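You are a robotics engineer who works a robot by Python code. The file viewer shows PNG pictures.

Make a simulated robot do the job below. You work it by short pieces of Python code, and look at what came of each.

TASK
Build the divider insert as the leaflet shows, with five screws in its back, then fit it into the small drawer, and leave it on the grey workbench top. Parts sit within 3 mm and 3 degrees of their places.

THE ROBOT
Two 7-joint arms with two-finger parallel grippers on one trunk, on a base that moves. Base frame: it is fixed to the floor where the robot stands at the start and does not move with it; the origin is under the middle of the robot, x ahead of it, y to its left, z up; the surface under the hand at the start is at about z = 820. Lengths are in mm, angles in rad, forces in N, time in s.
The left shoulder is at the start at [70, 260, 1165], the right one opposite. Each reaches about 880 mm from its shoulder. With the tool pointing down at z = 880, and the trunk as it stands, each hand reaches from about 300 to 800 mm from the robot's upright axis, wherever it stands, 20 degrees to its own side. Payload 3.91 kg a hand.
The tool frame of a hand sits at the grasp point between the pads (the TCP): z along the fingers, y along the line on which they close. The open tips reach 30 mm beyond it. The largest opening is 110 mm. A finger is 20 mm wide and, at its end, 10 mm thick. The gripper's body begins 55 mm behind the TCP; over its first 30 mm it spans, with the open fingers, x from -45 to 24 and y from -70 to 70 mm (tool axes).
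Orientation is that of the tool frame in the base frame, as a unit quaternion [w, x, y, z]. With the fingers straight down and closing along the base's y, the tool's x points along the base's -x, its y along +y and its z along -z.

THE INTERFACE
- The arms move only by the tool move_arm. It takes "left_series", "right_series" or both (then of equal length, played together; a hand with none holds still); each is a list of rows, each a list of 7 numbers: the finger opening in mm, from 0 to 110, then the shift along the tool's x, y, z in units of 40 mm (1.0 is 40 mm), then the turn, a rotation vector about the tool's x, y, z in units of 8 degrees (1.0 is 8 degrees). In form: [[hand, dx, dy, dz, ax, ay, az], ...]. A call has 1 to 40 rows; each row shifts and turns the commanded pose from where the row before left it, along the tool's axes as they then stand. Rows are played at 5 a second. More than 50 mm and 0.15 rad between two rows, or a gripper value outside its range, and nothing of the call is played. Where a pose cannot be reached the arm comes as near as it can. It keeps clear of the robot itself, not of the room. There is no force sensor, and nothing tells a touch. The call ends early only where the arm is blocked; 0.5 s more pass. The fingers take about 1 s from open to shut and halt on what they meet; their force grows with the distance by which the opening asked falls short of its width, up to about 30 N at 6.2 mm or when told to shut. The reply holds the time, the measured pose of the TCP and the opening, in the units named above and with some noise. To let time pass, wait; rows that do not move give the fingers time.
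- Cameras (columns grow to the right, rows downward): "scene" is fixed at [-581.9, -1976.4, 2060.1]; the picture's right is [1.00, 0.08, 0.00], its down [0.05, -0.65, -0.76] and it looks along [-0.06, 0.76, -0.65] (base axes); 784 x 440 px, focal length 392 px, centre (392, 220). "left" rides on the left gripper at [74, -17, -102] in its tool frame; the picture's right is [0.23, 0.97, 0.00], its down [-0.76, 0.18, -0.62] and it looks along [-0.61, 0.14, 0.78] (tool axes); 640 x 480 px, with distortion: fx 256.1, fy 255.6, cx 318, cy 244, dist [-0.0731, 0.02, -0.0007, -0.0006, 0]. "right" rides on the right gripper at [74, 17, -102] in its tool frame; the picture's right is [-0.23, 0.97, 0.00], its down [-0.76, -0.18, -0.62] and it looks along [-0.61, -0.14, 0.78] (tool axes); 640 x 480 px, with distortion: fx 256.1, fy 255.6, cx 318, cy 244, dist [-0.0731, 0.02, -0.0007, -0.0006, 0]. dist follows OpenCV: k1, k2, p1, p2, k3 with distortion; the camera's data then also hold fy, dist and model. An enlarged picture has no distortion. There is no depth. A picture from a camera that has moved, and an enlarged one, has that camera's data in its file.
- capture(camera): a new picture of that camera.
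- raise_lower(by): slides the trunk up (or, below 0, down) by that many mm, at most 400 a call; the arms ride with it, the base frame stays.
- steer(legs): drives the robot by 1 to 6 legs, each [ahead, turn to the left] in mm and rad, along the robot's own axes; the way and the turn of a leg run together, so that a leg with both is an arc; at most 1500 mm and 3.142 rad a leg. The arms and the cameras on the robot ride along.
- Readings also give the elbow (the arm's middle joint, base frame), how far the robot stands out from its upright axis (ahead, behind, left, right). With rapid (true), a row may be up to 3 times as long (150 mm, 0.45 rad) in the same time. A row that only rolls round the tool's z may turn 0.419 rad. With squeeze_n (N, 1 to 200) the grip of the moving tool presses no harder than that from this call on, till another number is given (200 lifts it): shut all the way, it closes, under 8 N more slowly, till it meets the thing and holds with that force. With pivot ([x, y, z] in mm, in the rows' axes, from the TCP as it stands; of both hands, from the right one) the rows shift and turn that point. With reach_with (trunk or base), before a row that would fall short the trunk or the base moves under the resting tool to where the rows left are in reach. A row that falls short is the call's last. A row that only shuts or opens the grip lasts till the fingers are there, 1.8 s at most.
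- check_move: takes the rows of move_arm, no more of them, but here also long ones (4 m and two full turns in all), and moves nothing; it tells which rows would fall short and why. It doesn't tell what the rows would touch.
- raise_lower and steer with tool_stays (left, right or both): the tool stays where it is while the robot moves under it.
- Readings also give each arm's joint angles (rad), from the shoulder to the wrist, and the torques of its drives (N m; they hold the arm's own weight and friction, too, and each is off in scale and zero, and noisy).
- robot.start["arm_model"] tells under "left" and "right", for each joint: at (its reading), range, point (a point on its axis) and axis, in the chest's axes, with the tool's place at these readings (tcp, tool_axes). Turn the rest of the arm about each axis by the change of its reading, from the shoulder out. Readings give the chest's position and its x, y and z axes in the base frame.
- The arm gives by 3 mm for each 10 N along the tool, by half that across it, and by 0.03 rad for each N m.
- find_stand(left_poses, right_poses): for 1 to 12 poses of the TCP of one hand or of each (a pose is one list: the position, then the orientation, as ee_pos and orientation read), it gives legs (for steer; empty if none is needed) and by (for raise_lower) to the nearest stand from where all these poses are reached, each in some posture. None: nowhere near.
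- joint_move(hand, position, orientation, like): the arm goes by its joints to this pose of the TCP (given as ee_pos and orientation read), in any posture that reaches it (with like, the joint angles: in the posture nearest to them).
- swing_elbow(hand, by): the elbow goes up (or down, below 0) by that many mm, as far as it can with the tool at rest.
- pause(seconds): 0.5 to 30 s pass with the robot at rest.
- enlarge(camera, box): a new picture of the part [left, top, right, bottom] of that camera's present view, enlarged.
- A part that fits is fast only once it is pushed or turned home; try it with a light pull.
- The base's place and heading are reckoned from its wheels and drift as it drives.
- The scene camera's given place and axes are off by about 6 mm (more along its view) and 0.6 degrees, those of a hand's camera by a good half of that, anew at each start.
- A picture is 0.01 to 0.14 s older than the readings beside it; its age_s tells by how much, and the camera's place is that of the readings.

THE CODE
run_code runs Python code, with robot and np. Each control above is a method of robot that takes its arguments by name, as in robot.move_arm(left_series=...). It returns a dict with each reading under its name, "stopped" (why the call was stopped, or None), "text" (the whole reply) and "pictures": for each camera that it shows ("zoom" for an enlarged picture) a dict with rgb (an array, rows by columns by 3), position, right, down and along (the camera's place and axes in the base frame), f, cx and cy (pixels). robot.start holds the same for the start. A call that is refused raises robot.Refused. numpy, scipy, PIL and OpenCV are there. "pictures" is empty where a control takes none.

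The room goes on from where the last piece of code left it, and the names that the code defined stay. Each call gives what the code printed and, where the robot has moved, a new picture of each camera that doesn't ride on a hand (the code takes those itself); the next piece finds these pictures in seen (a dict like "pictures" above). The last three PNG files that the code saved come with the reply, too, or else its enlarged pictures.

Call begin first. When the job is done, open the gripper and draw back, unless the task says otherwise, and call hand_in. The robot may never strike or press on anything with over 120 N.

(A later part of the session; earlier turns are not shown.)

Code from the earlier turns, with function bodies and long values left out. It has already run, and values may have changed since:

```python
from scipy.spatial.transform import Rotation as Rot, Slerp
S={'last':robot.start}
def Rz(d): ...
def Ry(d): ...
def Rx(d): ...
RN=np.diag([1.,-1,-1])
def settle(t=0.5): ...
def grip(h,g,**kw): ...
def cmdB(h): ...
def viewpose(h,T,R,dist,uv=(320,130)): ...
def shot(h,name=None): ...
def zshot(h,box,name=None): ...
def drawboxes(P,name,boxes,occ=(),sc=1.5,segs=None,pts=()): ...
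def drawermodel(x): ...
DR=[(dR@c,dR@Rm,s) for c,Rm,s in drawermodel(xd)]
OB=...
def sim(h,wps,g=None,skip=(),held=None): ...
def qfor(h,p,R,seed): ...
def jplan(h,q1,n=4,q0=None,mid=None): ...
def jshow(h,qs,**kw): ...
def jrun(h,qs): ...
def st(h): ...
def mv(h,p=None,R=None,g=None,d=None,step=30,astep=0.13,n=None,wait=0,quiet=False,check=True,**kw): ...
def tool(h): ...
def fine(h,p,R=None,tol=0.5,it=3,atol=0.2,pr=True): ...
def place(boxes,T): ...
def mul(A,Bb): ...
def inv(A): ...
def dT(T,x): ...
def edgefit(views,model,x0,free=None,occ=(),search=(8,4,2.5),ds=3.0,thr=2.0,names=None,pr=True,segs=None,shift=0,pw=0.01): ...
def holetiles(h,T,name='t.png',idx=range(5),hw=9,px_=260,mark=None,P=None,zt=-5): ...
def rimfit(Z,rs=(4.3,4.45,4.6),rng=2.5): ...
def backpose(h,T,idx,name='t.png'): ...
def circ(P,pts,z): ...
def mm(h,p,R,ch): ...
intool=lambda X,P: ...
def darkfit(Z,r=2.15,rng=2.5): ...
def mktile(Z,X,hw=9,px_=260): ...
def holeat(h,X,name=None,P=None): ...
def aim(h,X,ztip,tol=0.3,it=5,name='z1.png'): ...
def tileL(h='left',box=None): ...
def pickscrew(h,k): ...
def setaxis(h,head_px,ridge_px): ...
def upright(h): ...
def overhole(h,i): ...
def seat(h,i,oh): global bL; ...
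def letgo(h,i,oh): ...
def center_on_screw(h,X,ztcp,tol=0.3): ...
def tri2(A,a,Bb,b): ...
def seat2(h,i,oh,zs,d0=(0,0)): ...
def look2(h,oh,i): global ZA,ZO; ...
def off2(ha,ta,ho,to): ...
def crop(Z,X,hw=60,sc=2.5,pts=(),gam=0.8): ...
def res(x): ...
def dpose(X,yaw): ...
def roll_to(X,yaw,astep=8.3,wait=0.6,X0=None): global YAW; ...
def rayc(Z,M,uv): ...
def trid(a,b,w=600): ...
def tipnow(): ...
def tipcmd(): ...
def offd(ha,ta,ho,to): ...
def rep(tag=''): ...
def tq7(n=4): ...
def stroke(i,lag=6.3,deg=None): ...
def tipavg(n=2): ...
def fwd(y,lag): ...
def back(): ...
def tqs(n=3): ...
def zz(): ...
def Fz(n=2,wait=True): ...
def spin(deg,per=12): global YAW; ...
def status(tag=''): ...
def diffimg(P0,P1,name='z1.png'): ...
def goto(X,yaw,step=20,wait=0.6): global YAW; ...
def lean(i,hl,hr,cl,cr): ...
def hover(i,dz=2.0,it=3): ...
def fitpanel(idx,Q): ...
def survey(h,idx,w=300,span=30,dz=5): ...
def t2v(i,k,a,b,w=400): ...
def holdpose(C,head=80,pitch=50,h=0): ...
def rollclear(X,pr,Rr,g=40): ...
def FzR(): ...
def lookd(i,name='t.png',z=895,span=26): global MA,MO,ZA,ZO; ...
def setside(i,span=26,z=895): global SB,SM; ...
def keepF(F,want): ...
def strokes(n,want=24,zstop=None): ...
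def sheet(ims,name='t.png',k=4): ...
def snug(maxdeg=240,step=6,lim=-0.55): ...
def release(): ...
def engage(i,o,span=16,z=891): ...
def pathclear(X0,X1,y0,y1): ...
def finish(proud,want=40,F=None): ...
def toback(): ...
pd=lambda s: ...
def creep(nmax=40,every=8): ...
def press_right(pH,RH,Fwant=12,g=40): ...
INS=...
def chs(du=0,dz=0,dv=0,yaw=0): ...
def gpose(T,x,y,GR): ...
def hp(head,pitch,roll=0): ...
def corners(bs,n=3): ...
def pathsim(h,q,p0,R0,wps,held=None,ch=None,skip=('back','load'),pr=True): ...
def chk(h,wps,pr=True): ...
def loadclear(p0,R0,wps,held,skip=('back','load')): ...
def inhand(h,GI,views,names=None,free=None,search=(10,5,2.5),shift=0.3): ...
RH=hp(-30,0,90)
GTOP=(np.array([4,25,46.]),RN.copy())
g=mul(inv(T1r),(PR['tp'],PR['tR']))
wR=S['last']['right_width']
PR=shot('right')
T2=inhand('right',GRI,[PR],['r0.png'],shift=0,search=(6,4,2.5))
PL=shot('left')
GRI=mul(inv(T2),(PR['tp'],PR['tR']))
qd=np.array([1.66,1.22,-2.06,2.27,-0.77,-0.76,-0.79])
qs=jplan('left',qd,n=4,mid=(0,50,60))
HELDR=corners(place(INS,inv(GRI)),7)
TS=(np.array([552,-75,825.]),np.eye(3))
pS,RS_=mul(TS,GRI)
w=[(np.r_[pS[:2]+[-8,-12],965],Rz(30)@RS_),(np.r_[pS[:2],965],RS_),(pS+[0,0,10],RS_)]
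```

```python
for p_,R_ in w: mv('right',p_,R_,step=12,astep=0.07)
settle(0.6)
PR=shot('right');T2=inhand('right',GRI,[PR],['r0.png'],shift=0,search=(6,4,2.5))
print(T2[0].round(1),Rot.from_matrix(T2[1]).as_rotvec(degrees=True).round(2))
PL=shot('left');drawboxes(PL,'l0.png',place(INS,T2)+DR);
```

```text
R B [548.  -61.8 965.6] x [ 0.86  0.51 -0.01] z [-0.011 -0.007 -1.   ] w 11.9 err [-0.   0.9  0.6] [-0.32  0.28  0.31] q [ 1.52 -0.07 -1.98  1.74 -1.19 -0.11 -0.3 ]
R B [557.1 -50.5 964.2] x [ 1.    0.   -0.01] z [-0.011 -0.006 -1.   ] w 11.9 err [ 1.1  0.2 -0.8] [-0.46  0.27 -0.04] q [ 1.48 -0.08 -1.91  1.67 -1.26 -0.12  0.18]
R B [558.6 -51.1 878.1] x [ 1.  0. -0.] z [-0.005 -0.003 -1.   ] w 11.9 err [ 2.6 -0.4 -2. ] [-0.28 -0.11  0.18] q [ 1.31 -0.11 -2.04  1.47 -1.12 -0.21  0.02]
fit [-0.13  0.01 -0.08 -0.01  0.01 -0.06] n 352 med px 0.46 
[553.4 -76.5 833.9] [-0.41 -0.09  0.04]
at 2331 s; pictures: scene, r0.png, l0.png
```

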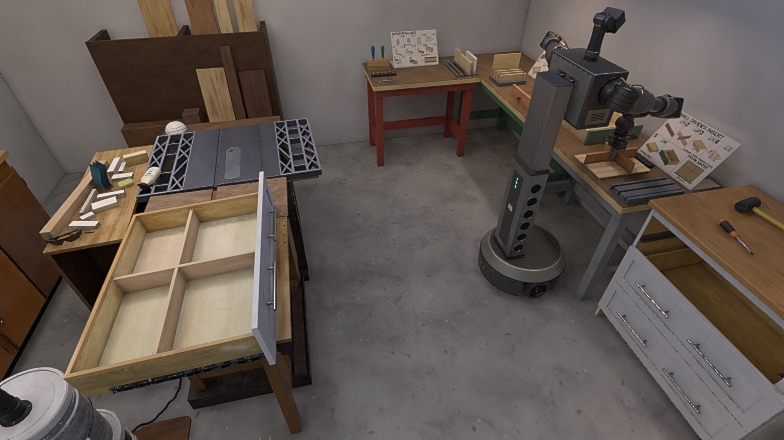

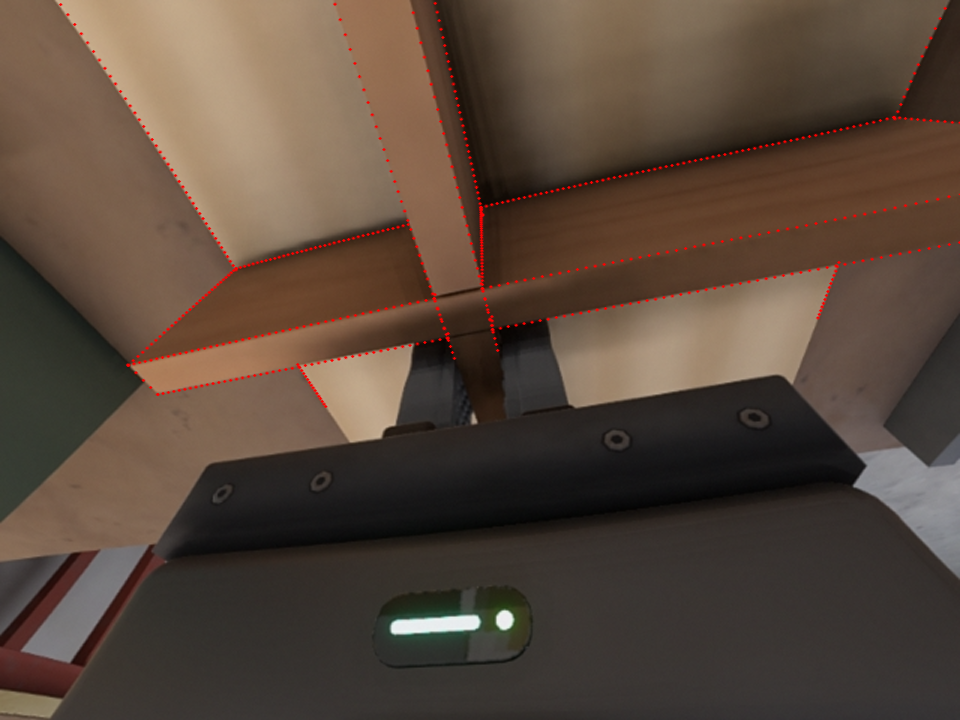

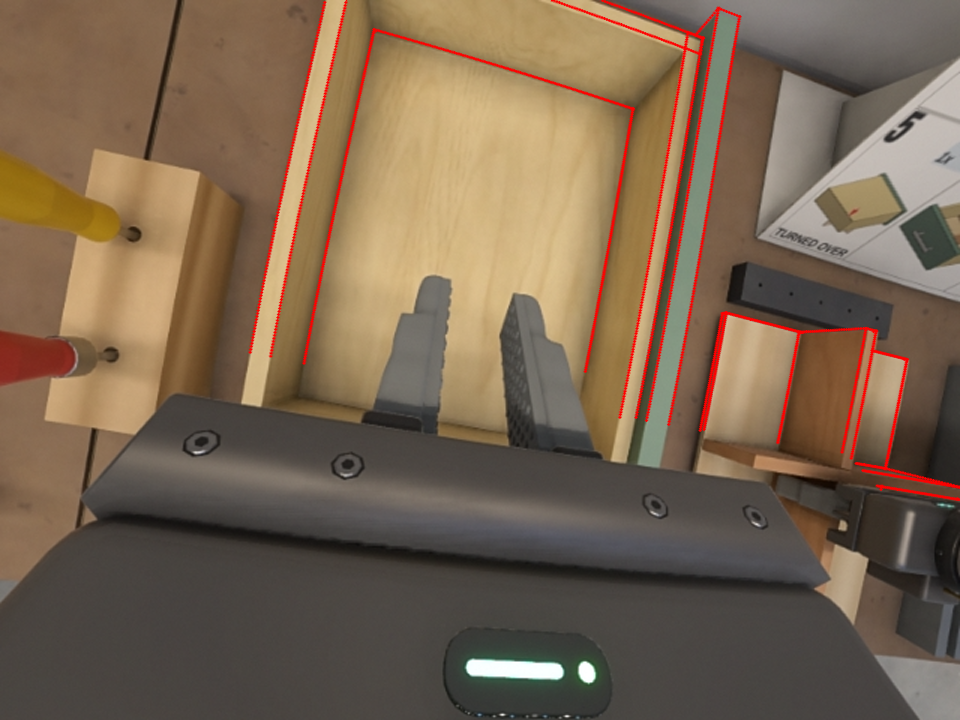

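```python
mv('right',d=(0,0,-6),n=4,wait=0.6);print(tool('right')[0].round(1))
mv('right',d=(0,0,-3.5),n=3,wait=0.6);print(tool('right')[0].round(1))
grip('right',34);settle(0.6);st('right')
mv('right',d=(0,0,90),step=15,wait=0.6)
PR=shot('right');x=edgefit([PR],lambda x:place(INS,dT(TS,x)),np.zeros(6),names=['r0.png'],search=(8,4,2.5))
TB=dT(TS,x*np.array([1,1,0,0,0,1]));OB['back']=place(INS,TB)
```

```text
R B [556.8 -50.8 873.1] x [ 1.  0. -0.] z [-0.003 -0.006 -1.   ] w 11.9 err [ 0.8 -0.1 -1. ] [-0.41 -0.2   0.18] q [ 1.3  -0.12 -2.04  1.46 -1.11 -0.21  0.01]
[556.4 -51.2 873.2]
R B [557.5 -52.3 870.7] x [ 1.    0.   -0.01] z [-0.009 -0.005 -1.   ] w 11.9 err [ 1.5 -1.6  0.1] [-0.36  0.14  0.18] q [ 1.3  -0.11 -2.05  1.44 -1.1  -0.21 -0.  ]
[556.5 -51.6 870. ]
R B [557.7 -52.1 870.5] x [ 1.    0.   -0.01] z [-0.009 -0.005 -1.   ] w 34.1 err [ 1.7 -1.4 -0.1] [-0.36  0.14  0.18] q [ 1.3  -0.12 -2.05  1.44 -1.1  -0.21 -0.  ]
R B [556.9 -50.7 961.4] x [ 1.    0.   -0.01] z [-0.009 -0.005 -1.   ] w 34.1 err [ 0.9 -0.   0.8] [-0.36  0.14  0.18] q [ 1.45 -0.08 -1.92  1.65 -1.25 -0.13  0.15]
fit [ 0.43 -0.48 -0.86  0.05  0.22  0.17] n 485 med px 0.26
at 2338 s; pictures: scene, r0.png
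```

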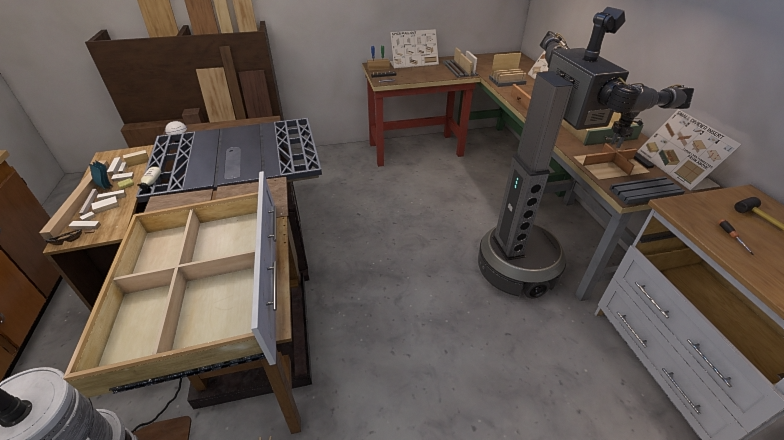

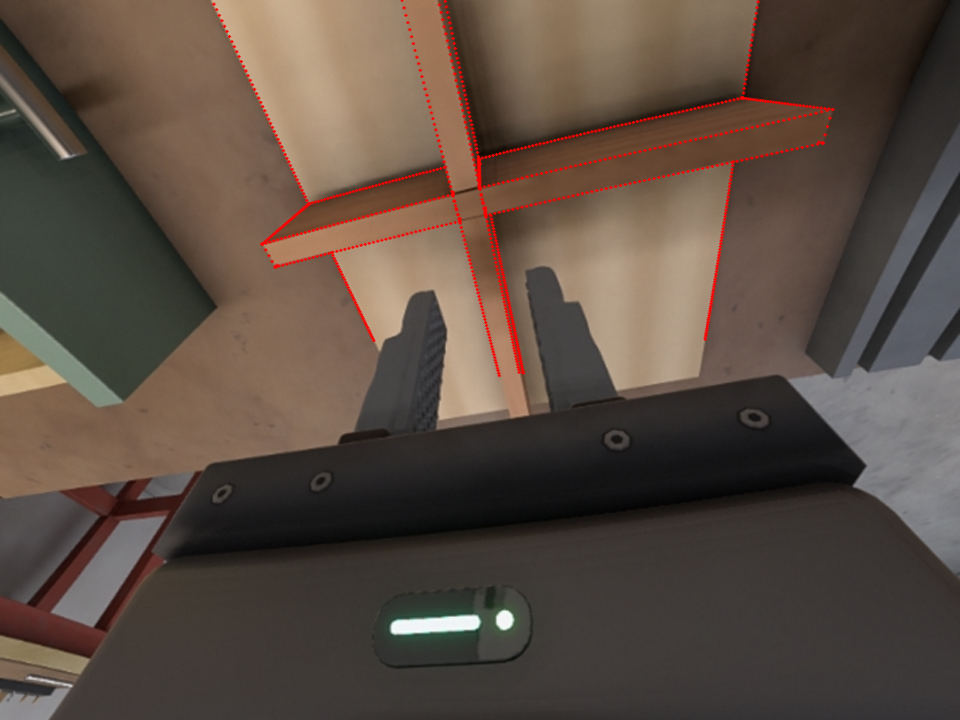

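```python
w=[((556,-120,1020),RN),((560,-330,1070),hp(55,50))];sim('right',w)
for p_,R_ in w: mv('right',p_,R_,quiet=True)
grip('left',100)
VD=[]
wl=[((640,322,1080),Ry(-42)@RN),((730,330,1030),Ry(-25)@RN),((732,338,1020),RN),((732,338,965),RN)]
sim('left',wl+[((732,338,876),RN)],g=20)
for p_,R_ in wl:
    mv('left',p_,R_,wait=0.6,quiet=True);VD.append(shot('left'))
XD0=np.array([728.04,313.05,907.9,0.02,331.76,251.92,13.39,830.4,382.4,18.7,921.85])
XD=edgefit(VD,drawermodel,XD0,names=['d0.png',None,'d2.png','d3.png'],shift=0.5,search=(6,4,2.5))
```

```text
[ 556. -120. 1020.] hand (46.7, 'back') arm (210.6, 'back') load  other 270 q [ 1.57  0.12 -1.86  1.94 -1.3  -0.1   0.24] e 0
[ 560. -330. 1070.] hand (104.3, 'back') arm (216.2, 'chest') load  other 350 q [ 1.35  1.25 -1.71  2.35 -0.64 -0.3  -1.67] e 0
every row is in reach
[ 640.  322. 1080.] hand (138.2, 'drawer') arm (235.7, 'drivers') load  other 561 q [ 1.56  1.24 -1.88  2.26 -0.78 -0.78 -0.85] e 0
[ 730.  330. 1030.] hand (127.1, 'drawer') arm (222.0, 'drivers') load  other 563 q [ 1.56  0.95 -1.88  1.73 -0.93 -0.35 -0.87] e 0
[ 732.  338. 1020.] hand (115.3, 'drawer') arm (212.9, 'wall') load  other 582 q [ 1.6   0.7  -1.95  1.26 -1.24  0.13 -0.99] e 0
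[732. 338. 965.] hand (85.4, 'drawer') arm (192.1, 'drivers') load  other 595 q [ 1.5   0.67 -1.97  1.18 -1.14  0.11 -1.02] e 0
[732. 338. 876.] hand (15.6, 'drawer') arm (132.7, 'drawer') load  other 595 q [ 1.32  0.57 -2.    0.96 -0.98  0.14 -1.1 ] e 0
every row is in reach
fit [727.09 314.2  907.51   0.07 331.81 251.85  13.27 829.81 381.35  18.81 921.57] n 2347 med px 0.11 [[-0.2, -0.3, -0.0], [0.2, 0.7, -0.2], [0.0, -0.5, -0.2], [-0.0, 0.1, 0.4]]
at 2350 s; pictures: scene, d0.png, d2.png, d3.png
```

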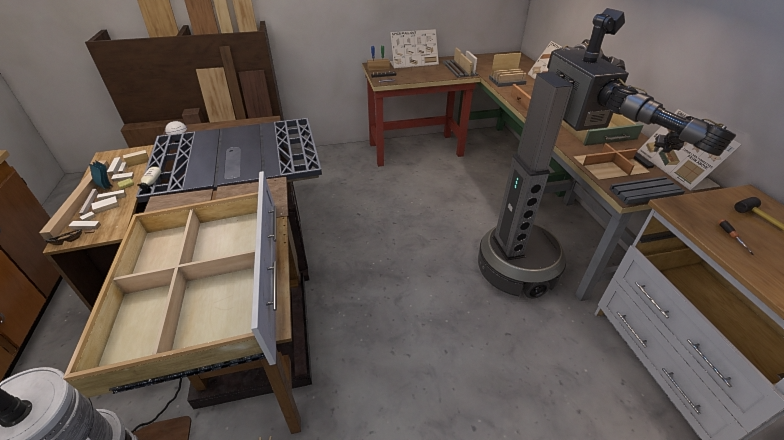

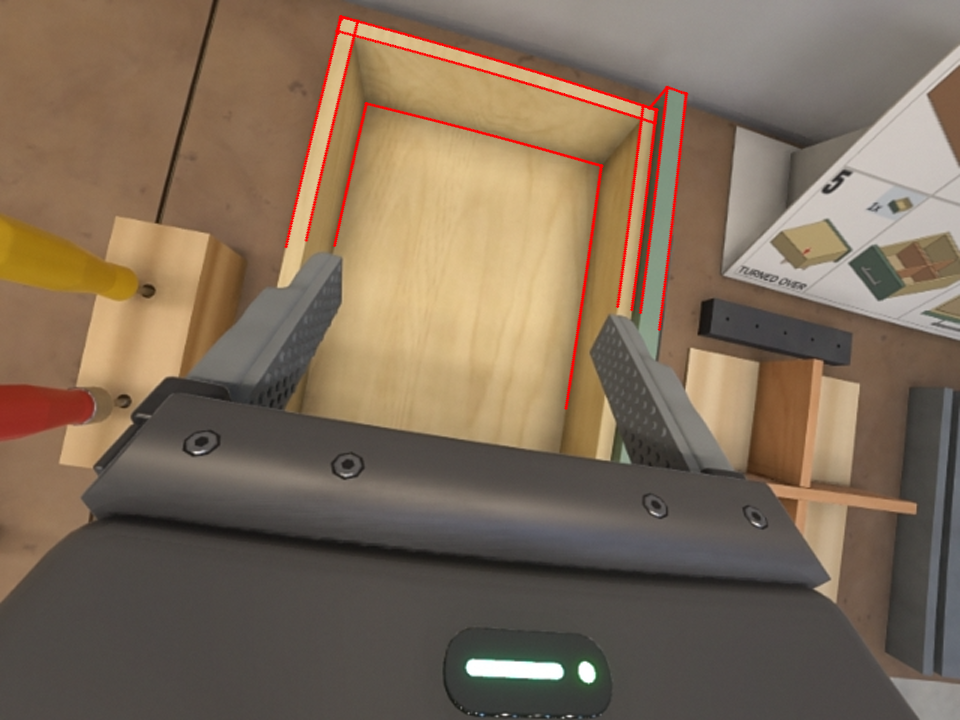

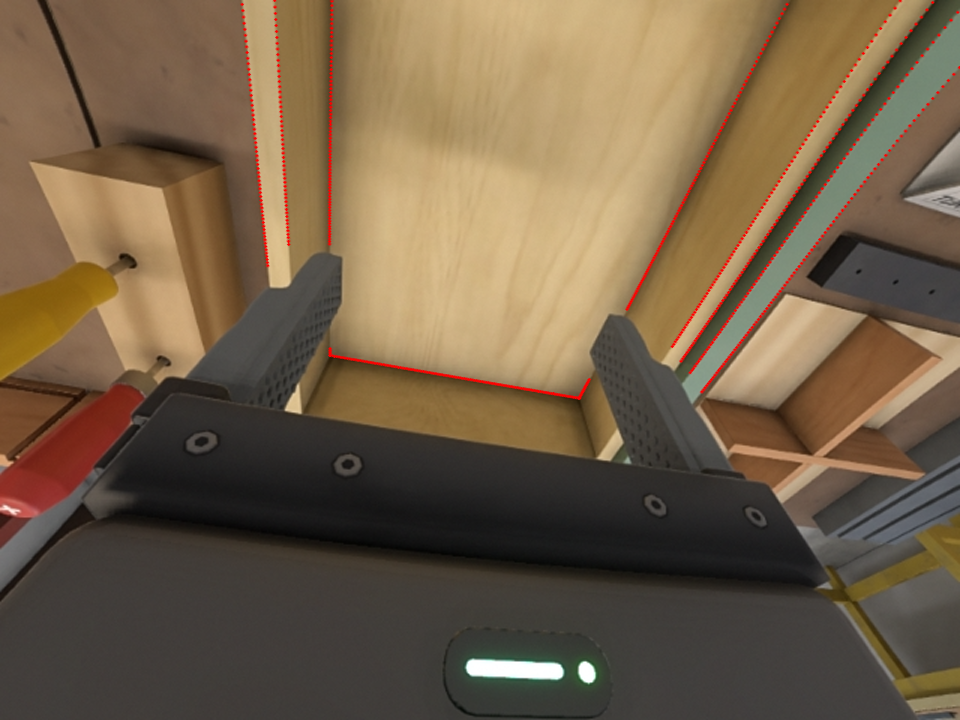

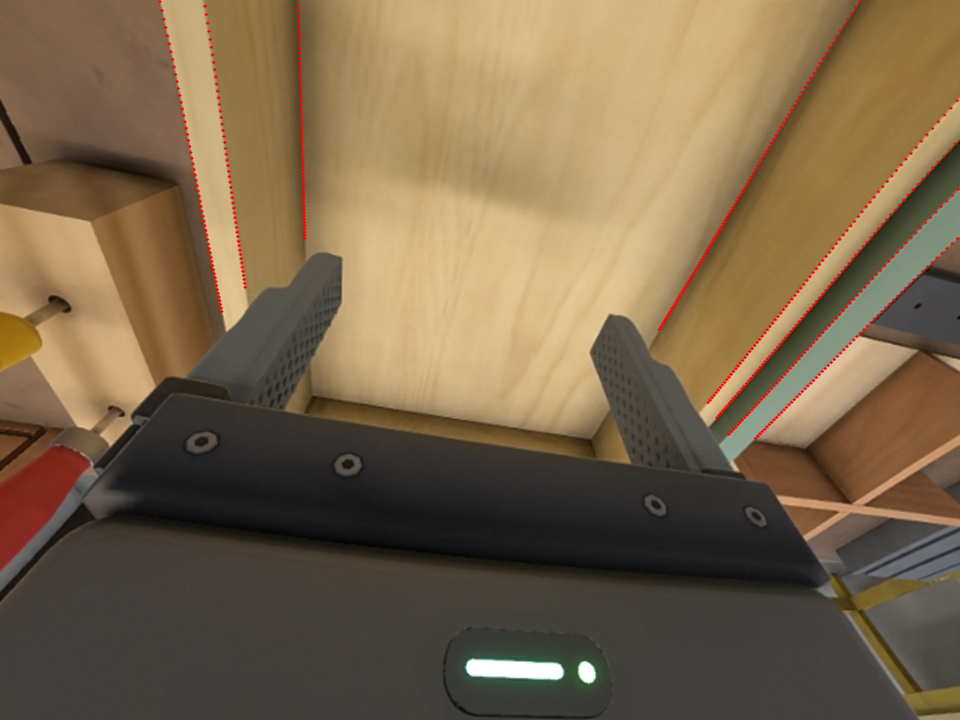

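```python
DR=drawermodel(XD);OB['drawer']=DR+[b for b in OB['drawer'] if b[0][1]<150]
grip('left',34)
wl=[((720,320,1030),RN),((470,-60,1060),Ry(-38)@RN),((556,-50,1030),RN),((556,-50,940),RN)]
sim('left',[wl[0],((600,100,1060),Ry(-20)@RN)]+wl[1:]+[((556,-50,871),RN)])
```

```text
[ 720.  320. 1030.] hand (83.4, 'drawer') arm (196.1, 'drivers') load  other 575 q [ 1.63  0.71 -1.92  1.37 -1.27  0.1  -0.91] e 0
[ 600.  100. 1060.] hand (92.5, 'drawer') arm (240.5, 'wall') load  other 341 q [ 1.68  0.4  -1.91  2.24 -1.37 -0.44  0.27] e 0
[ 470.  -60. 1060.] hand (114.9, 'drawer') arm (268.2, 'drawer') load  other 204 q [ 1.88 -0.3  -2.07  2.41 -1.37 -0.53  1.12] e 0.239
[ 556.  -50. 1030.] hand (110.5, 'back') arm (275.0, 'back') load  other 189 q [ 1.7  -0.01 -1.97  1.89 -1.15  0.    0.3 ] e 0
[556. -50. 940.] hand (22.5, 'back') arm (185.0, 'back') load  other 187 q [ 1.52 -0.04 -2.09  1.74 -1.07 -0.13  0.19] e 0
[556. -50. 871.] hand (10.3, 'back') arm (116.0, 'back') load  other 188 q [ 1.39 -0.07 -2.17  1.58 -0.98 -0.19  0.07] e 0
left hand would fall short: row 10, 11, 12 (row 10: joint 2, 5 at its end (1 is at the shoulder); short by 7.0 mm and 0.017 rad; another posture of the arm reaches the last pose; with reach_with the robot looks for a place from which the rows are in reach)
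at 2352 s; pictures: scene
```

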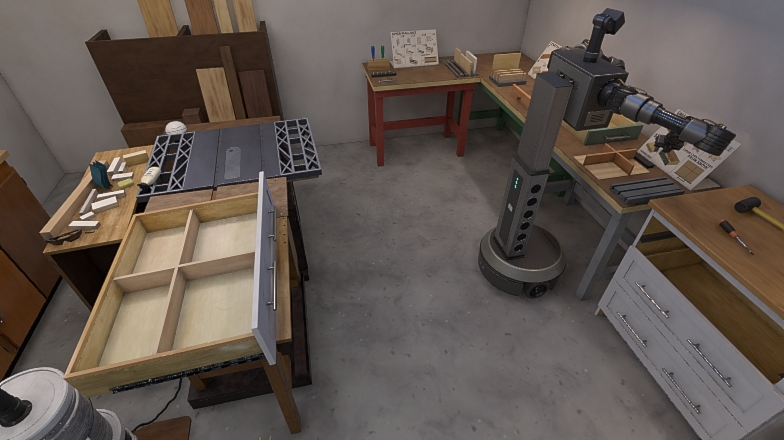

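```python
wl=[((720,320,1030),RN),((665,-50,1050),RN),((556,-50,1010),RN),((556,-50,940),RN)]
sim('left',wl+[((556,-50,871),RN)])
mv('left',*wl[0],quiet=True);VI=[]
for p_,R_ in wl[1:]:
    mv('left',p_,R_,wait=0.6);VI.append(shot('left'))
def insmodel(x):
    T=dT(TB,x[:6]);Lp,Wp,Ll,Lc,cx,cy=x[6:];I=np.eye(3)
    a=Lc/2+cy-6;b=Lc/2-cy-6
    return place([(np.array([0,0,-2.5]),I,np.array([Lp,Wp,5.])),(np.array([0,cy,32.5]),I,np.array([Ll,12,65.])),(np.array([cx,cy-6-a/2,32.5]),I,np.array([12,a,65.])),(np.array([cx,cy+6+b/2,32.5]),I,np.array([12,b,65.]))],T)
xi=edgefit(VI,insmodel,np.r_[np.zeros(6),330,250,329,249,30,25],free=[0,1,2,5,6,7,8,9,10,11],names=['i0.png',None,'i2.png'],shift=0.5,search=(6,4,2.5))
```

```text
[ 720.  320. 1030.] hand (83.4, 'drawer') arm (196.1, 'drivers') load  other 575 q [ 1.63  0.71 -1.92  1.37 -1.27  0.1  -0.91] e 0
[ 665.  -50. 1050.] hand (85.1, 'drawer') arm (229.5, 'wall') load  other 212 q [ 1.61  0.01 -1.78  1.42 -1.37  0.07 -0.16] e 0
[ 556.  -50. 1010.] hand (90.6, 'back') arm (255.1, 'back') load  other 187 q [ 1.52  0.03 -1.79  1.83 -1.37 -0.11  0.22] e 0
[556. -50. 940.] hand (22.5, 'back') arm (185.0, 'back') load  other 187 q [ 1.39  0.02 -1.89  1.71 -1.28 -0.22  0.11] e 0
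[556. -50. 871.] hand (10.3, 'back') arm (116.0, 'back') load  other 188 q [ 1.27 -0.   -1.97  1.54 -1.17 -0.29 -0.02] e 0
every row is in reach
L B [ 665.5  -49.1 1048.2] x [ 1. -0.  0.] z [ 0.  0. -1.] w 34.8 err [ 0.5  0.9 -1.8] [ 0.   -0.   -0.11] q [ 1.68 -0.   -1.93  1.47 -1.23  0.15 -0.1 ]
L B [ 555.2  -50.7 1009.9] x [ 1. -0.  0.] z [ 0.  0. -1.] w 34.8 err [-0.8 -0.7 -0.1] [ 0.   -0.   -0.22] q [ 1.59  0.01 -1.9   1.85 -1.25 -0.08  0.25]
L B [558.3 -50.6 940.1] x [ 1. -0.  0.] z [ 0.  0. -1.] w 34.8 err [ 2.3 -0.6  0.1] [-0.    0.   -0.22] q [ 1.46 -0.01 -2.    1.72 -1.16 -0.18  0.14]
fit [ -0.98  -0.48  -3.39   0.     0.     0.02 333.08 252.87 333.78 252.08  30.18  24.97] n 1834 med px 0.2 [[-1.1, 0.1, -0.8], [0.2, 0.4, 0.1], [0.9, -0.5, 0.7]]
at 2360 s; pictures: scene, i0.png, i2.png
```

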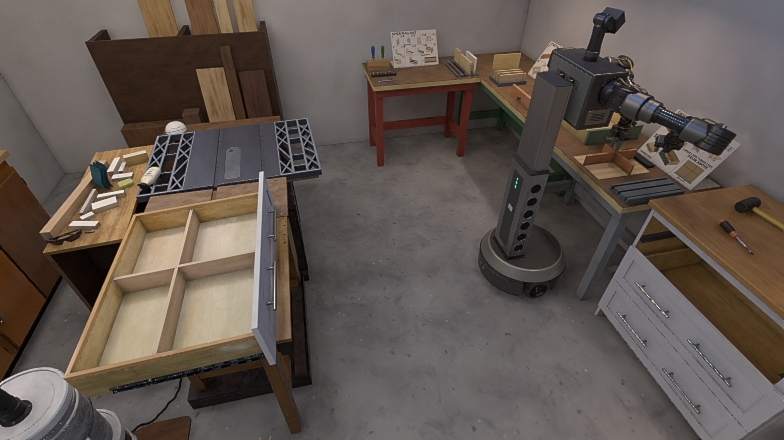

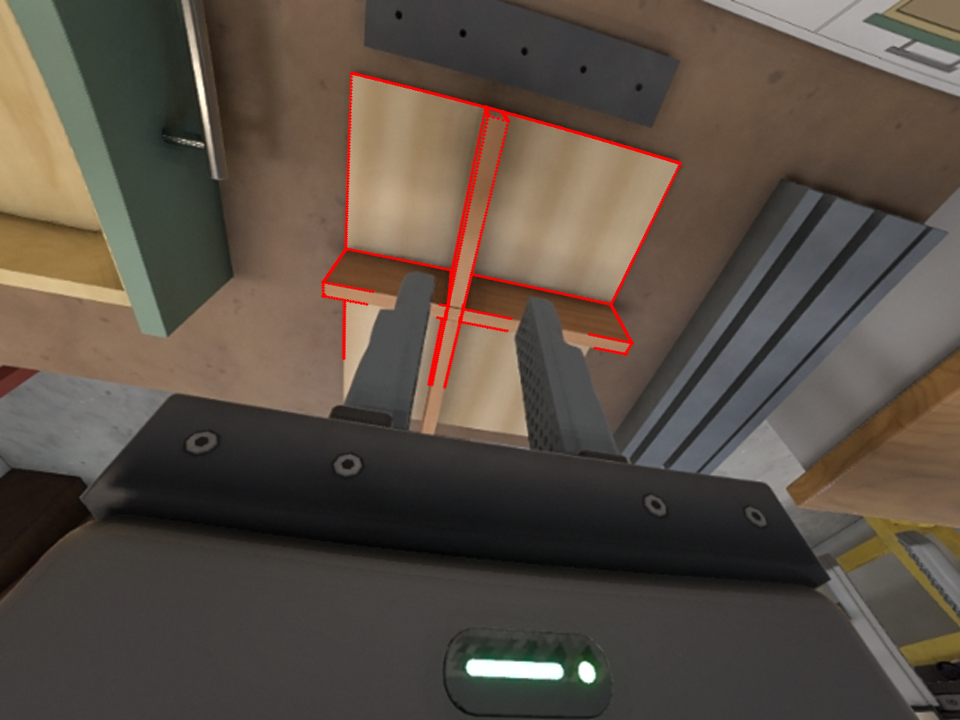

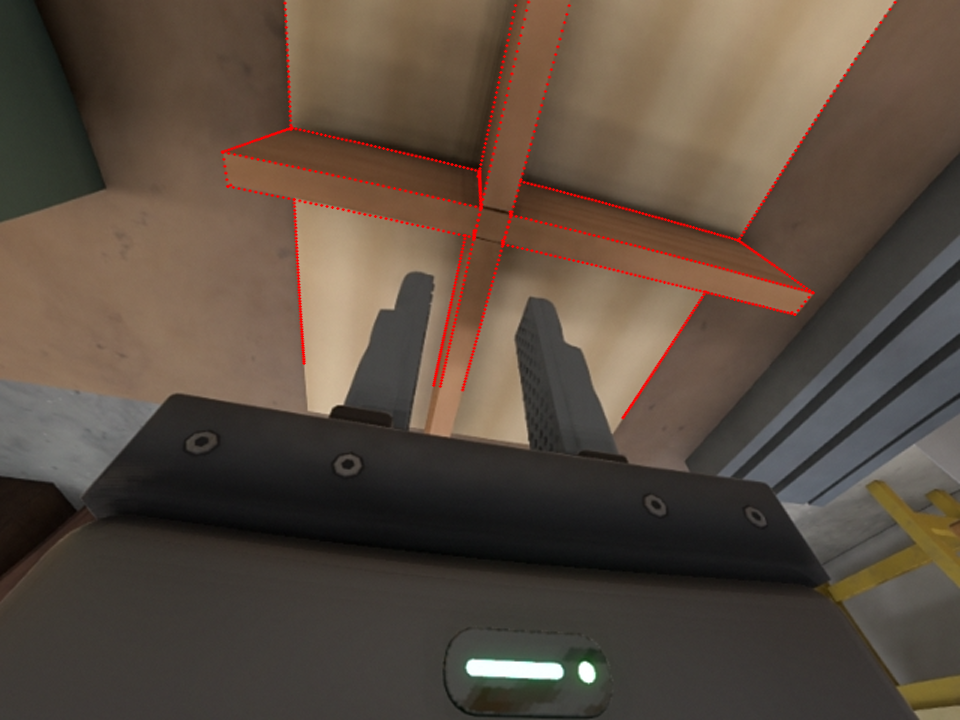

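```python
xi=edgefit(VI,insmodel,np.r_[np.zeros(6),330,250,329,249,30,25],free=[0,1,3,4,5,6,7,8,9,10,11],shift=1.0,search=(6,4,2.5))
for P in VI: x=edgefit([P],lambda x:place(INS,dT(TB,x)),np.zeros(6),search=(6,4,2.5))
TBl=dT(TB,x)
```

```text
fit [  0.6    0.12   0.    -0.21   0.25   0.06 328.35 249.92 328.85 248.29  29.51  24.39] n 1781 med px 0.21 [[-0.1, 0.1, -0.2], [-0.3, 0.4, 0.1], [0.4, -0.4, -0.2]]
fit [-0.22 -0.13 -0.72 -0.02  0.22  0.1 ] n 662 med px 0.18 
fit [-0.12  0.27 -0.28  0.12  0.07 -0.03] n 614 med px 0.21 
fit [ 0.45 -0.62 -0.33  0.    0.29 -0.06] n 522 med px 0.3
at 2360 s; pictures: none, as the robot has not moved
```

```python
TB=dT(TB,np.array([0.2,-0.2,0,0,0,0]));pl,Rl=mul(TB,GTOP)
grip('left',28)
fine('left',pl+[0,0,62],Rl,tol=0.8,atol=0.3,it=2)
mv('left',d=(0,0,-62),step=10,wait=0.6)
PL=shot('left');x=edgefit([PL],lambda x:place(INS,dT(TB,x)),np.zeros(6),search=(6,4,2.5));Tl=dT(TB,x)
pl,Rl=mul(Tl,GTOP);fine('left',pl,Rl,tol=0.6,atol=0.25,it=2)
PL=shot('left');x=edgefit([PL],lambda x:place(INS,dT(Tl,x)),np.zeros(6),search=(4,2.5));Tl=dT(Tl,x)
g=mul(inv(Tl),(PL['tp'],PL['tR']));print(g[0].round(2),Rot.from_matrix(g[1]@RN.T).as_rotvec(degrees=True).round(2))
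assert abs(g[0][1]-25)<2.5
grip('left',0,squeeze_n=200);settle(0.8);st('left')
mv('left',d=(0,0,20),n=6,wait=0.8)
PL=shot('left');T3=inhand('left',g,[PL],['l0.png'],shift=0,search=(6,4,2.5))
GL2=mul(inv(T3),(PL['tp'],PL['tR']));print(GL2[0].round(2),Rot.from_matrix(GL2[1]@RN.T).as_rotvec(degrees=True).round(2))
PR=shot('right');drawboxes(PR,'r0.png',place(INS,T3)+DR);
```

```text
fine left 2 [-0.68 -0.68  0.19] [-0.07 -0.01 -0.2 ]
L B [555.5 -49.5 870.7] x [1. 0. 0.] z [ 0.  0. -1.] w 28.3 err [0.5 0.1 0.4] [0.03 0.02 0.1 ] q [ 1.32 -0.03 -2.08  1.56 -1.07 -0.24  0.02]
fit [-0.26  0.11 -0.06 -0.01  0.5  -0.1 ] n 432 med px 0.37 
fine left 2 [-0.14 -0.2  -0.32] [ 0.27 -0.12 -0.28]
fit [-0.   -0.07  0.47 -0.   -0.06  0.02] n 428 med px 0.42 
[ 4.2  25.27 45.86] [-0.27  0.18  0.25]
L B [556.5 -50.3 870.8] x [ 1.    0.01 -0.01] z [-0.01  -0.001 -1.   ] w 11.8 err [ 0.8 -0.8 -0.4] [0.21 0.19 0.25] q [ 1.32 -0.03 -2.07  1.55 -1.07 -0.23  0.01]
L B [556.8 -50.1 889.4] x [ 1.    0.01 -0.01] z [-0.012 -0.002 -1.   ] w 11.8 err [ 1.1 -0.6 -1.8] [0.11 0.32 0.25] q [ 1.35 -0.02 -2.05  1.6  -1.1  -0.22  0.05]
fit [ 0.61  0.11  0.01 -0.33 -0.02 -0.04] n 407 med px 0.35 
[ 3.59 24.9  45.98] [0.05 0.21 0.29]
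at 2373 s; pictures: scene, l0.png, r0.png
```

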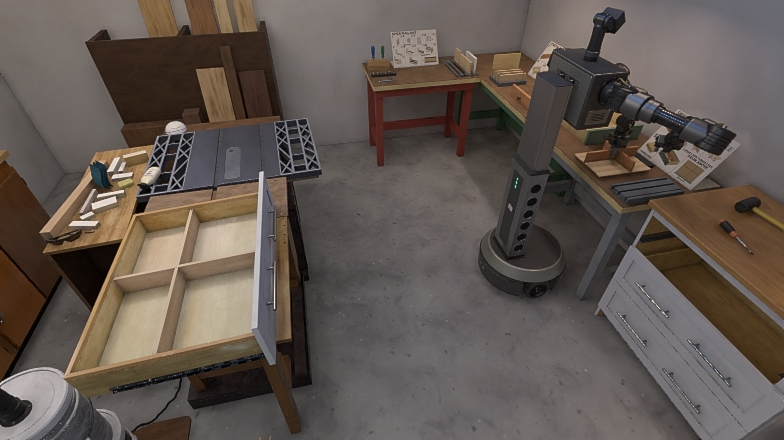

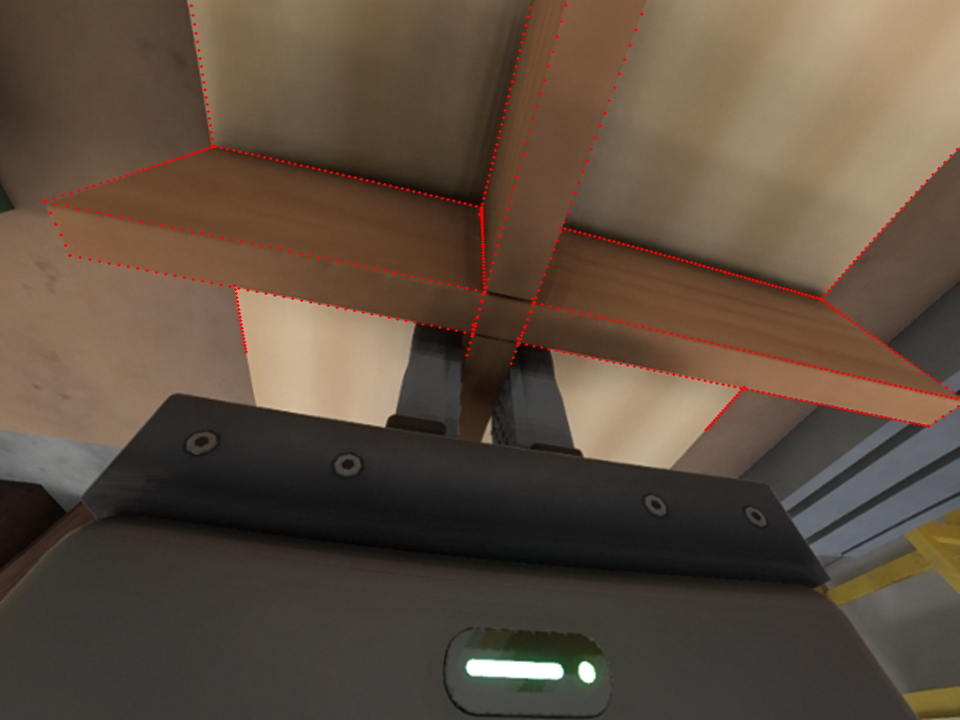

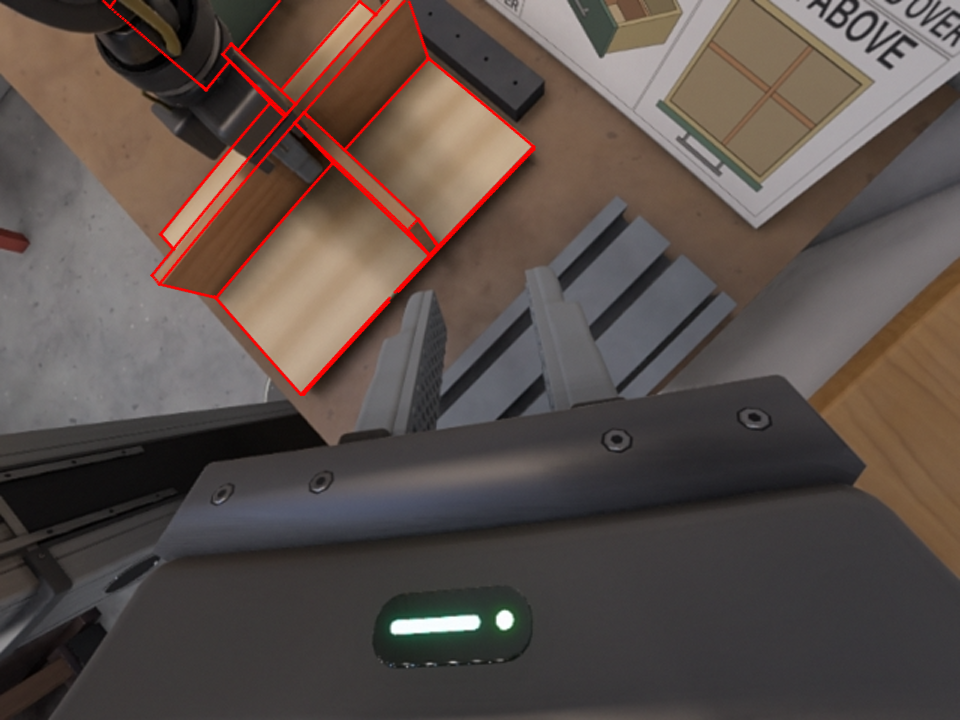

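```python
Z=zshot('right',[420,0,620,150],'z0.png')
OB['back']=[];HELDL=corners(place(INS,inv(GL2)),7)
TD=(np.array([XD[0],XD[1],XD[7]+5]),Rz(XD[3]))     # seated insert
pD,RD=mul(TD,GL2);print(pD.round(1))
wl=[(np.r_[556,-50,1010.],RD),(np.r_[610,200,1010.],RD),(np.r_[pD[:2],1010],RD),(np.r_[pD[:2],985],RD)]
sim('left',wl,held=HELDL)
for p_,R_ in wl: mv('left',p_,R_,step=20)
settle(0.6)
PL=shot('left');T3=inhand('left',GL2,[PL],None,shift=0,search=(6,4,2.5))
drawboxes(PL,'l0.png',place(INS,T3)+DR);
```

```text
[730.7 339.1 880.8]
[ 556.  -50. 1010.] hand (51.0, 'table') arm (210.8, 'drawer') load (15.9, 'strip') other 187 q [ 1.58  0.01 -1.9   1.85 -1.26 -0.08  0.25] e 0
[ 610.  200. 1010.] hand (58.4, 'drawer') arm (223.4, 'drawer') load (37.4, 'drawer') other 208 q [ 1.64  0.65 -2.02  1.95 -1.18 -0.09 -0.3 ] e 0
[ 731.  339. 1010.] hand (64.2, 'drawer') arm (213.6, 'wall') load (37.4, 'drawer') other 451 q [ 1.66  0.68 -2.12  1.29 -1.12  0.2  -0.93] e 0
[731. 339. 985.] hand (102.6, 'drawer') arm (203.0, 'drivers') load (18.9, 'drawer') other 596 q [ 1.61  0.66 -2.12  1.25 -1.08  0.19 -0.94] e 0
every row is in reach
L B [ 556.1  -49.1 1009.1] x [ 1.    0.01 -0.  ] z [-0.002  0.002 -1.   ] w 11.8 err [ 0.1  0.9 -0.9] [ 0.08 -0.11  0.11] q [ 1.59  0.01 -1.92  1.85 -1.22 -0.07  0.26]
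L B [ 610.2  199.8 1009.6] x [ 1.    0.01 -0.  ] z [-0.002  0.    -1.   ] w 11.8 err [ 0.2 -0.2 -0.4] [-0.04 -0.09 -0.  ] q [ 1.66  0.64 -2.05  1.95 -1.15 -0.08 -0.29]
L B [ 732.4  338.2 1008.1] x [ 1.    0.01 -0.  ] z [-0.004  0.001 -1.   ] w 11.8 err [ 1.7 -0.9 -1.9] [-0.02  0.02 -0.  ] q [ 1.66  0.66 -2.14  1.28 -1.09  0.21 -0.92]
L B [732.8 340.2 984.6] x [ 1.    0.01 -0.  ] z [-0.002  0.    -1.   ] w 11.8 err [ 2.1  1.1 -0.4] [-0.04 -0.09 -0.  ] q [ 1.6   0.65 -2.15  1.23 -1.05  0.2  -0.94]
fit [ 0.14  0.16  0.03  0.07 -0.38  0.08] n 418 med px 0.28
at 2383 s; pictures: scene, z0.png, l0.png
```

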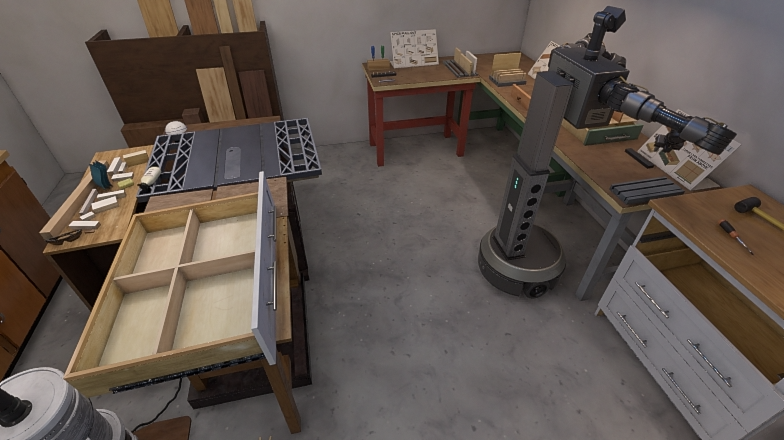

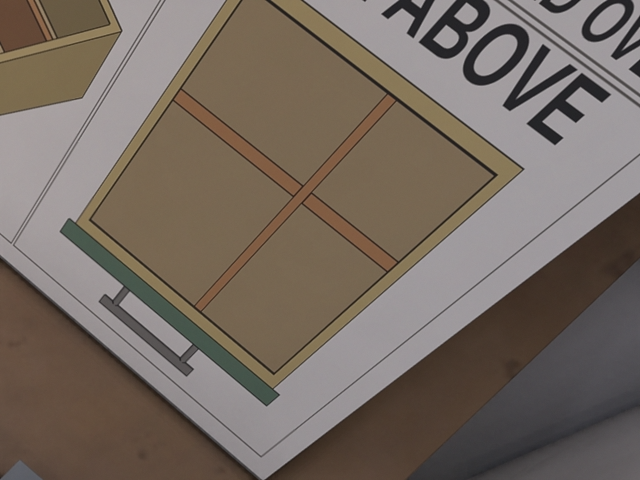

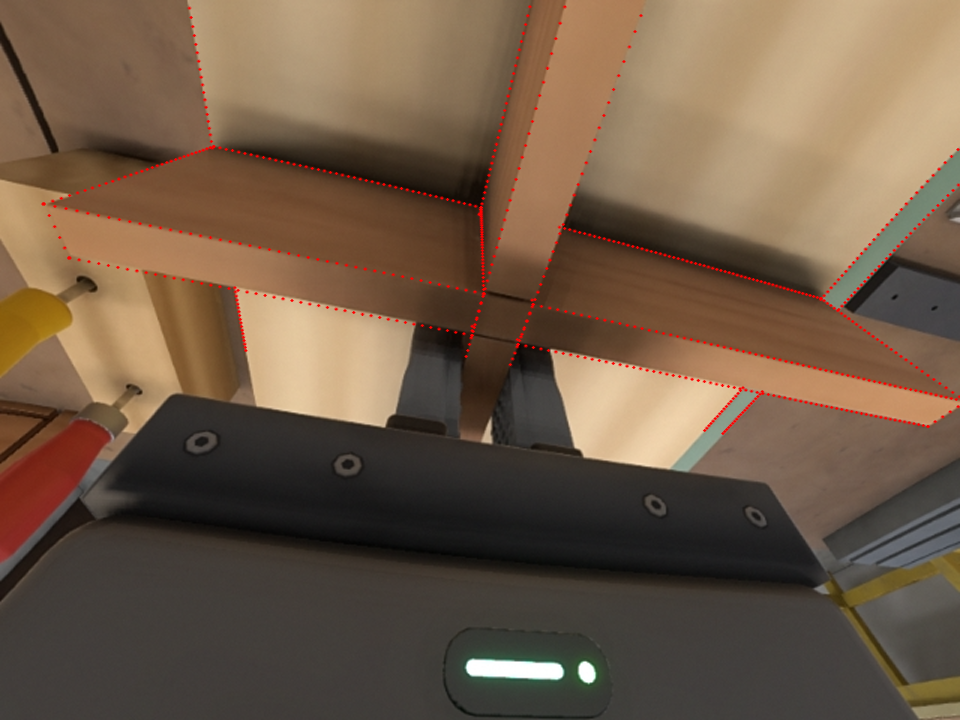

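```python
OB['load']=place(INS,T3)
Rv=hp(50,28);pv=viewpose('right',(565,290,908),Rv,270,(320,130));print(pv.round())
w=[((560,-150,1040),hp(55,40)),(pv,Rv)]
sim('right',w)
```

```text
[470. 182. 976.]
[ 560. -150. 1040.] hand (165.9, 'chest') arm (211.7, 'chest') load  other 425 q [ 1.15  0.77 -1.77  2.32 -0.31 -0.77 -1.72] e 0
[470. 182. 976.] hand (44.4, 'drawer') arm (110.0, 'chest') load  other 232 q [ 0.62 -0.16 -1.89  1.64  0.72 -1.   -2.61] e 0
every row is in reach
at 2383 s; pictures: scene
```

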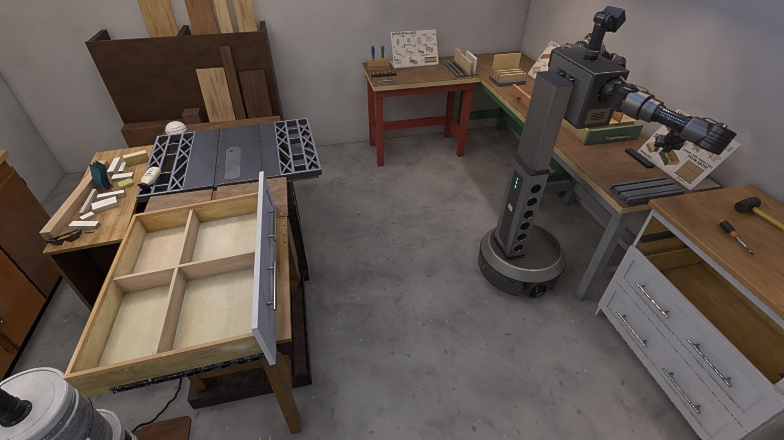

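```python
for p_,R_ in w: mv('right',p_,R_)
def TI(dz=0,du=0,dv=0,rx=0,ry=0,rz=0):
    """insert pose: panel underside dz above the rim"""
    return (np.array([XD[0]+du,XD[1]+dv,XD[2]+5+dz]),Rz(XD[3]+rz)@Rx(rx)@Ry(ry))
p_,R_=mul(TI(8),GL2);mv('left',p_,R_,step=6);fine('left',p_,R_,tol=0.6,atol=0.15,it=2)
def rel(names=('l0.png','r0.png'),search=(5,3,2)):
    PL=shot('left');PR=shot('right');T=mul((PL['tp'],PL['tR']),inv(GL2))
    def mod(x):
        xd=XD.copy();xd[[0,1,3]]+=x[6:9];return place(INS,dT(T,x[:6]))+drawermodel(xd)
    x=edgefit([PL,PR],mod,np.zeros(9),names=list(names),shift=0.25,search=search,pw=[.05,.05,.05,.3,.3,.3,.1,.1,.5])
    Ti=dT(T,x[:6]);Td=(np.array([XD[0]+x[6],XD[1]+x[7],XD[2]+5]),Rz(XD[3]+x[8]));r=mul(inv(Td),Ti)
    print('insert vs drawer',r[0].round(2),Rot.from_matrix(r[1]).as_rotvec(degrees=True).round(2));return r,PL,PR
r,PL,PR=rel()
```

```text
R B [ 562.5 -150.4 1038.7] x [0.37 0.53 0.76] z [ 0.434  0.627 -0.647] w 34.1 err [ 2.5 -0.4 -1.3] [-0.2   0.23  0.28] q [ 1.16  0.76 -1.74  2.33 -0.37 -0.77 -1.67]
R B [469.5 180.9 972.4] x [0.31 0.37 0.88] z [ 0.563  0.673 -0.479] w 34.1 err [-0.  -0.8 -3.6] [-0.52  0.3   0.14] q [ 0.68 -0.18 -1.93  1.66  0.7  -1.05 -2.54]
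L B [733.8 340.1 965.3] x [ 1.    0.01 -0.  ] z [-0.004  0.001 -1.   ] w 11.8 err [ 3.1  1.  -1.2] [-0.02  0.02 -0.  ] q [ 1.57  0.64 -2.15  1.21 -1.03  0.2  -0.95]
fine left 2 [ 1.42 -0.32 -0.44] [ 0.05 -0.03 -0.12]
fit [ 0.06  0.06 -0.23  0.01 -0.42  0.06 -1.04 -0.58  0.02] n 1651 med px 0.2 [[0.1, 0.1, 0.2], [-0.2, -0.1, -0.4]]
insert vs drawer [-0.29  0.92  8.24] [-0.04 -0.4   0.17]
at 2392 s; pictures: scene, l0.png, r0.png
```

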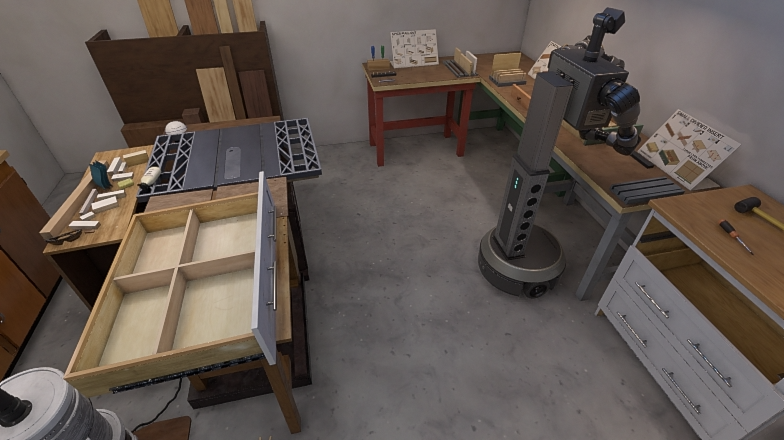

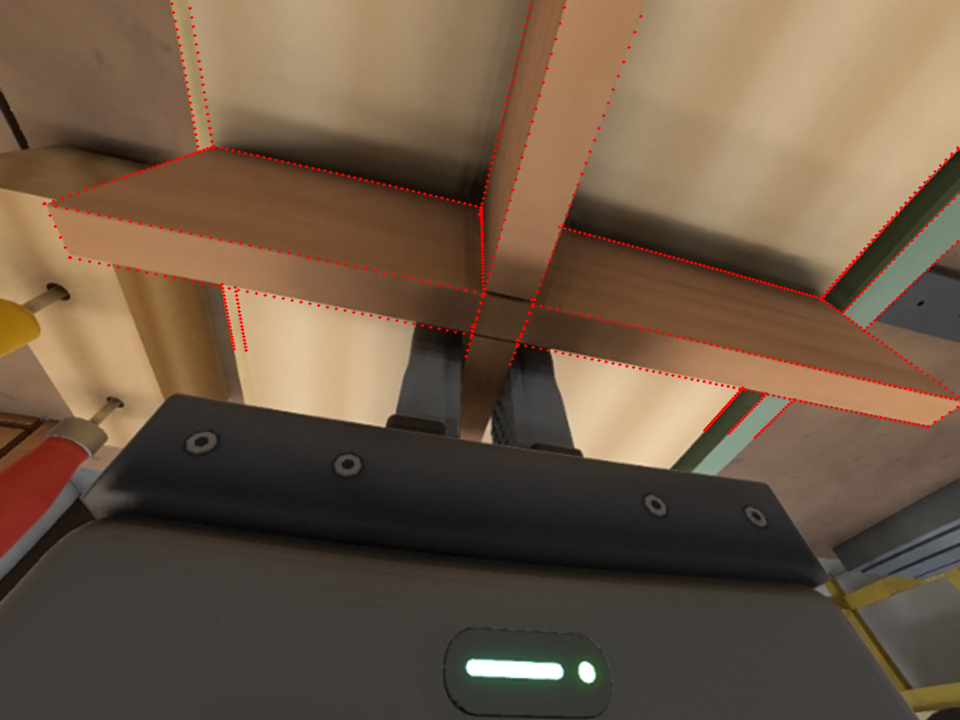

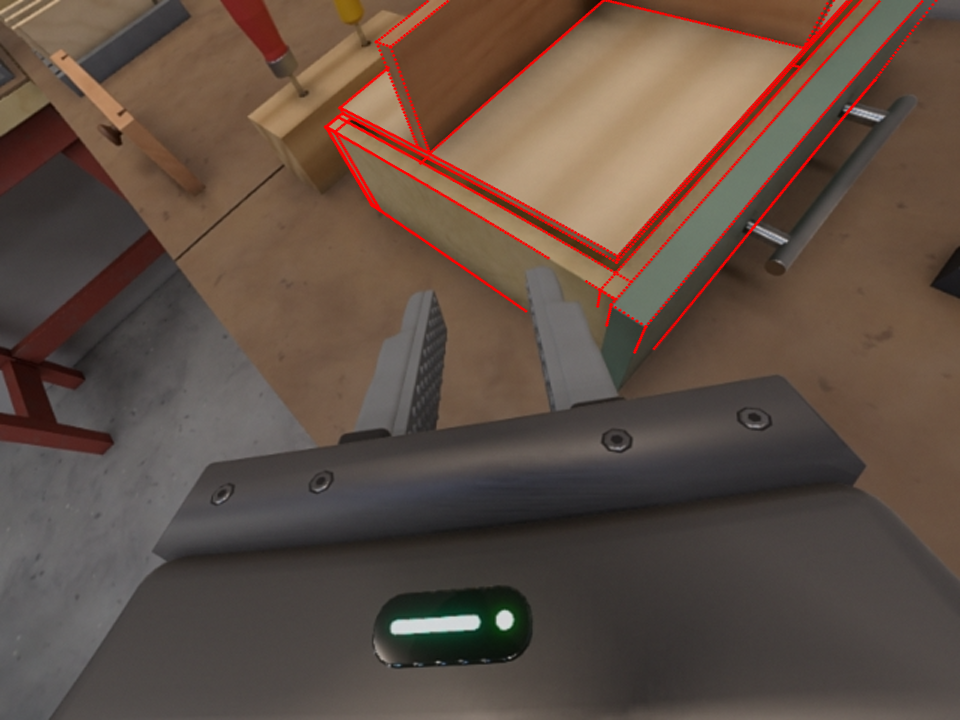

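```python
GL2=mul(inv(dT(mul((PL['tp'],PL['tR']),inv(GL2)),np.array([0.06,0.06,-0.2,0,-0.4,0.06]))),(PL['tp'],PL['tR']))
XD[0]-=0.6;XD[1]-=0.4;DR=drawermodel(XD)
def goI(T,n=4,wait=0.6):
    """move by the difference between the wanted and the present commanded insert pose"""
    global TIc
    pc,Rc=cmdB('left');p0,R0=mul(TIc,GL2);p1,R1=mul(T,GL2)
    mv('left',pc+p1-p0,R1@R0.T@Rc,n=n,wait=wait,quiet=True);TIc=T
TIc=TI(8.2,-0.3,0.9,0,-0.4,0.17)
goI(TI(13,3,3,2,-1.5),n=5);r,PL,PR=rel((None,None))
T0=tqs()
goI(TI(3.5,3,3,2,-1.5),n=6);r,PL,PR=rel();print(Fz())
```

```text
fit [ 0.59  0.32  1.    0.02 -0.16  0.01 -1.22 -0.48 -0.02] n 1652 med px 0.17 [[-0.4, -0.2, -0.9], [0.3, 0.2, -1.1]]
insert vs drawer [ 3.47  2.75 13.57] [ 2.   -1.64  0.1 ]
fit [ 0.06 -0.26  0.46  0.04 -0.09  0.   -0.94  0.08  0.01] n 1665 med px 0.21 [[0.0, 0.4, -0.4], [-0.2, -0.4, -0.7]]
insert vs drawer [2.88 2.05 3.38] [ 2.   -1.56  0.08]
(np.float64(-0.29343071407332566), np.float64(0.065))
at 2399 s; pictures: scene, l0.png, r0.png
```

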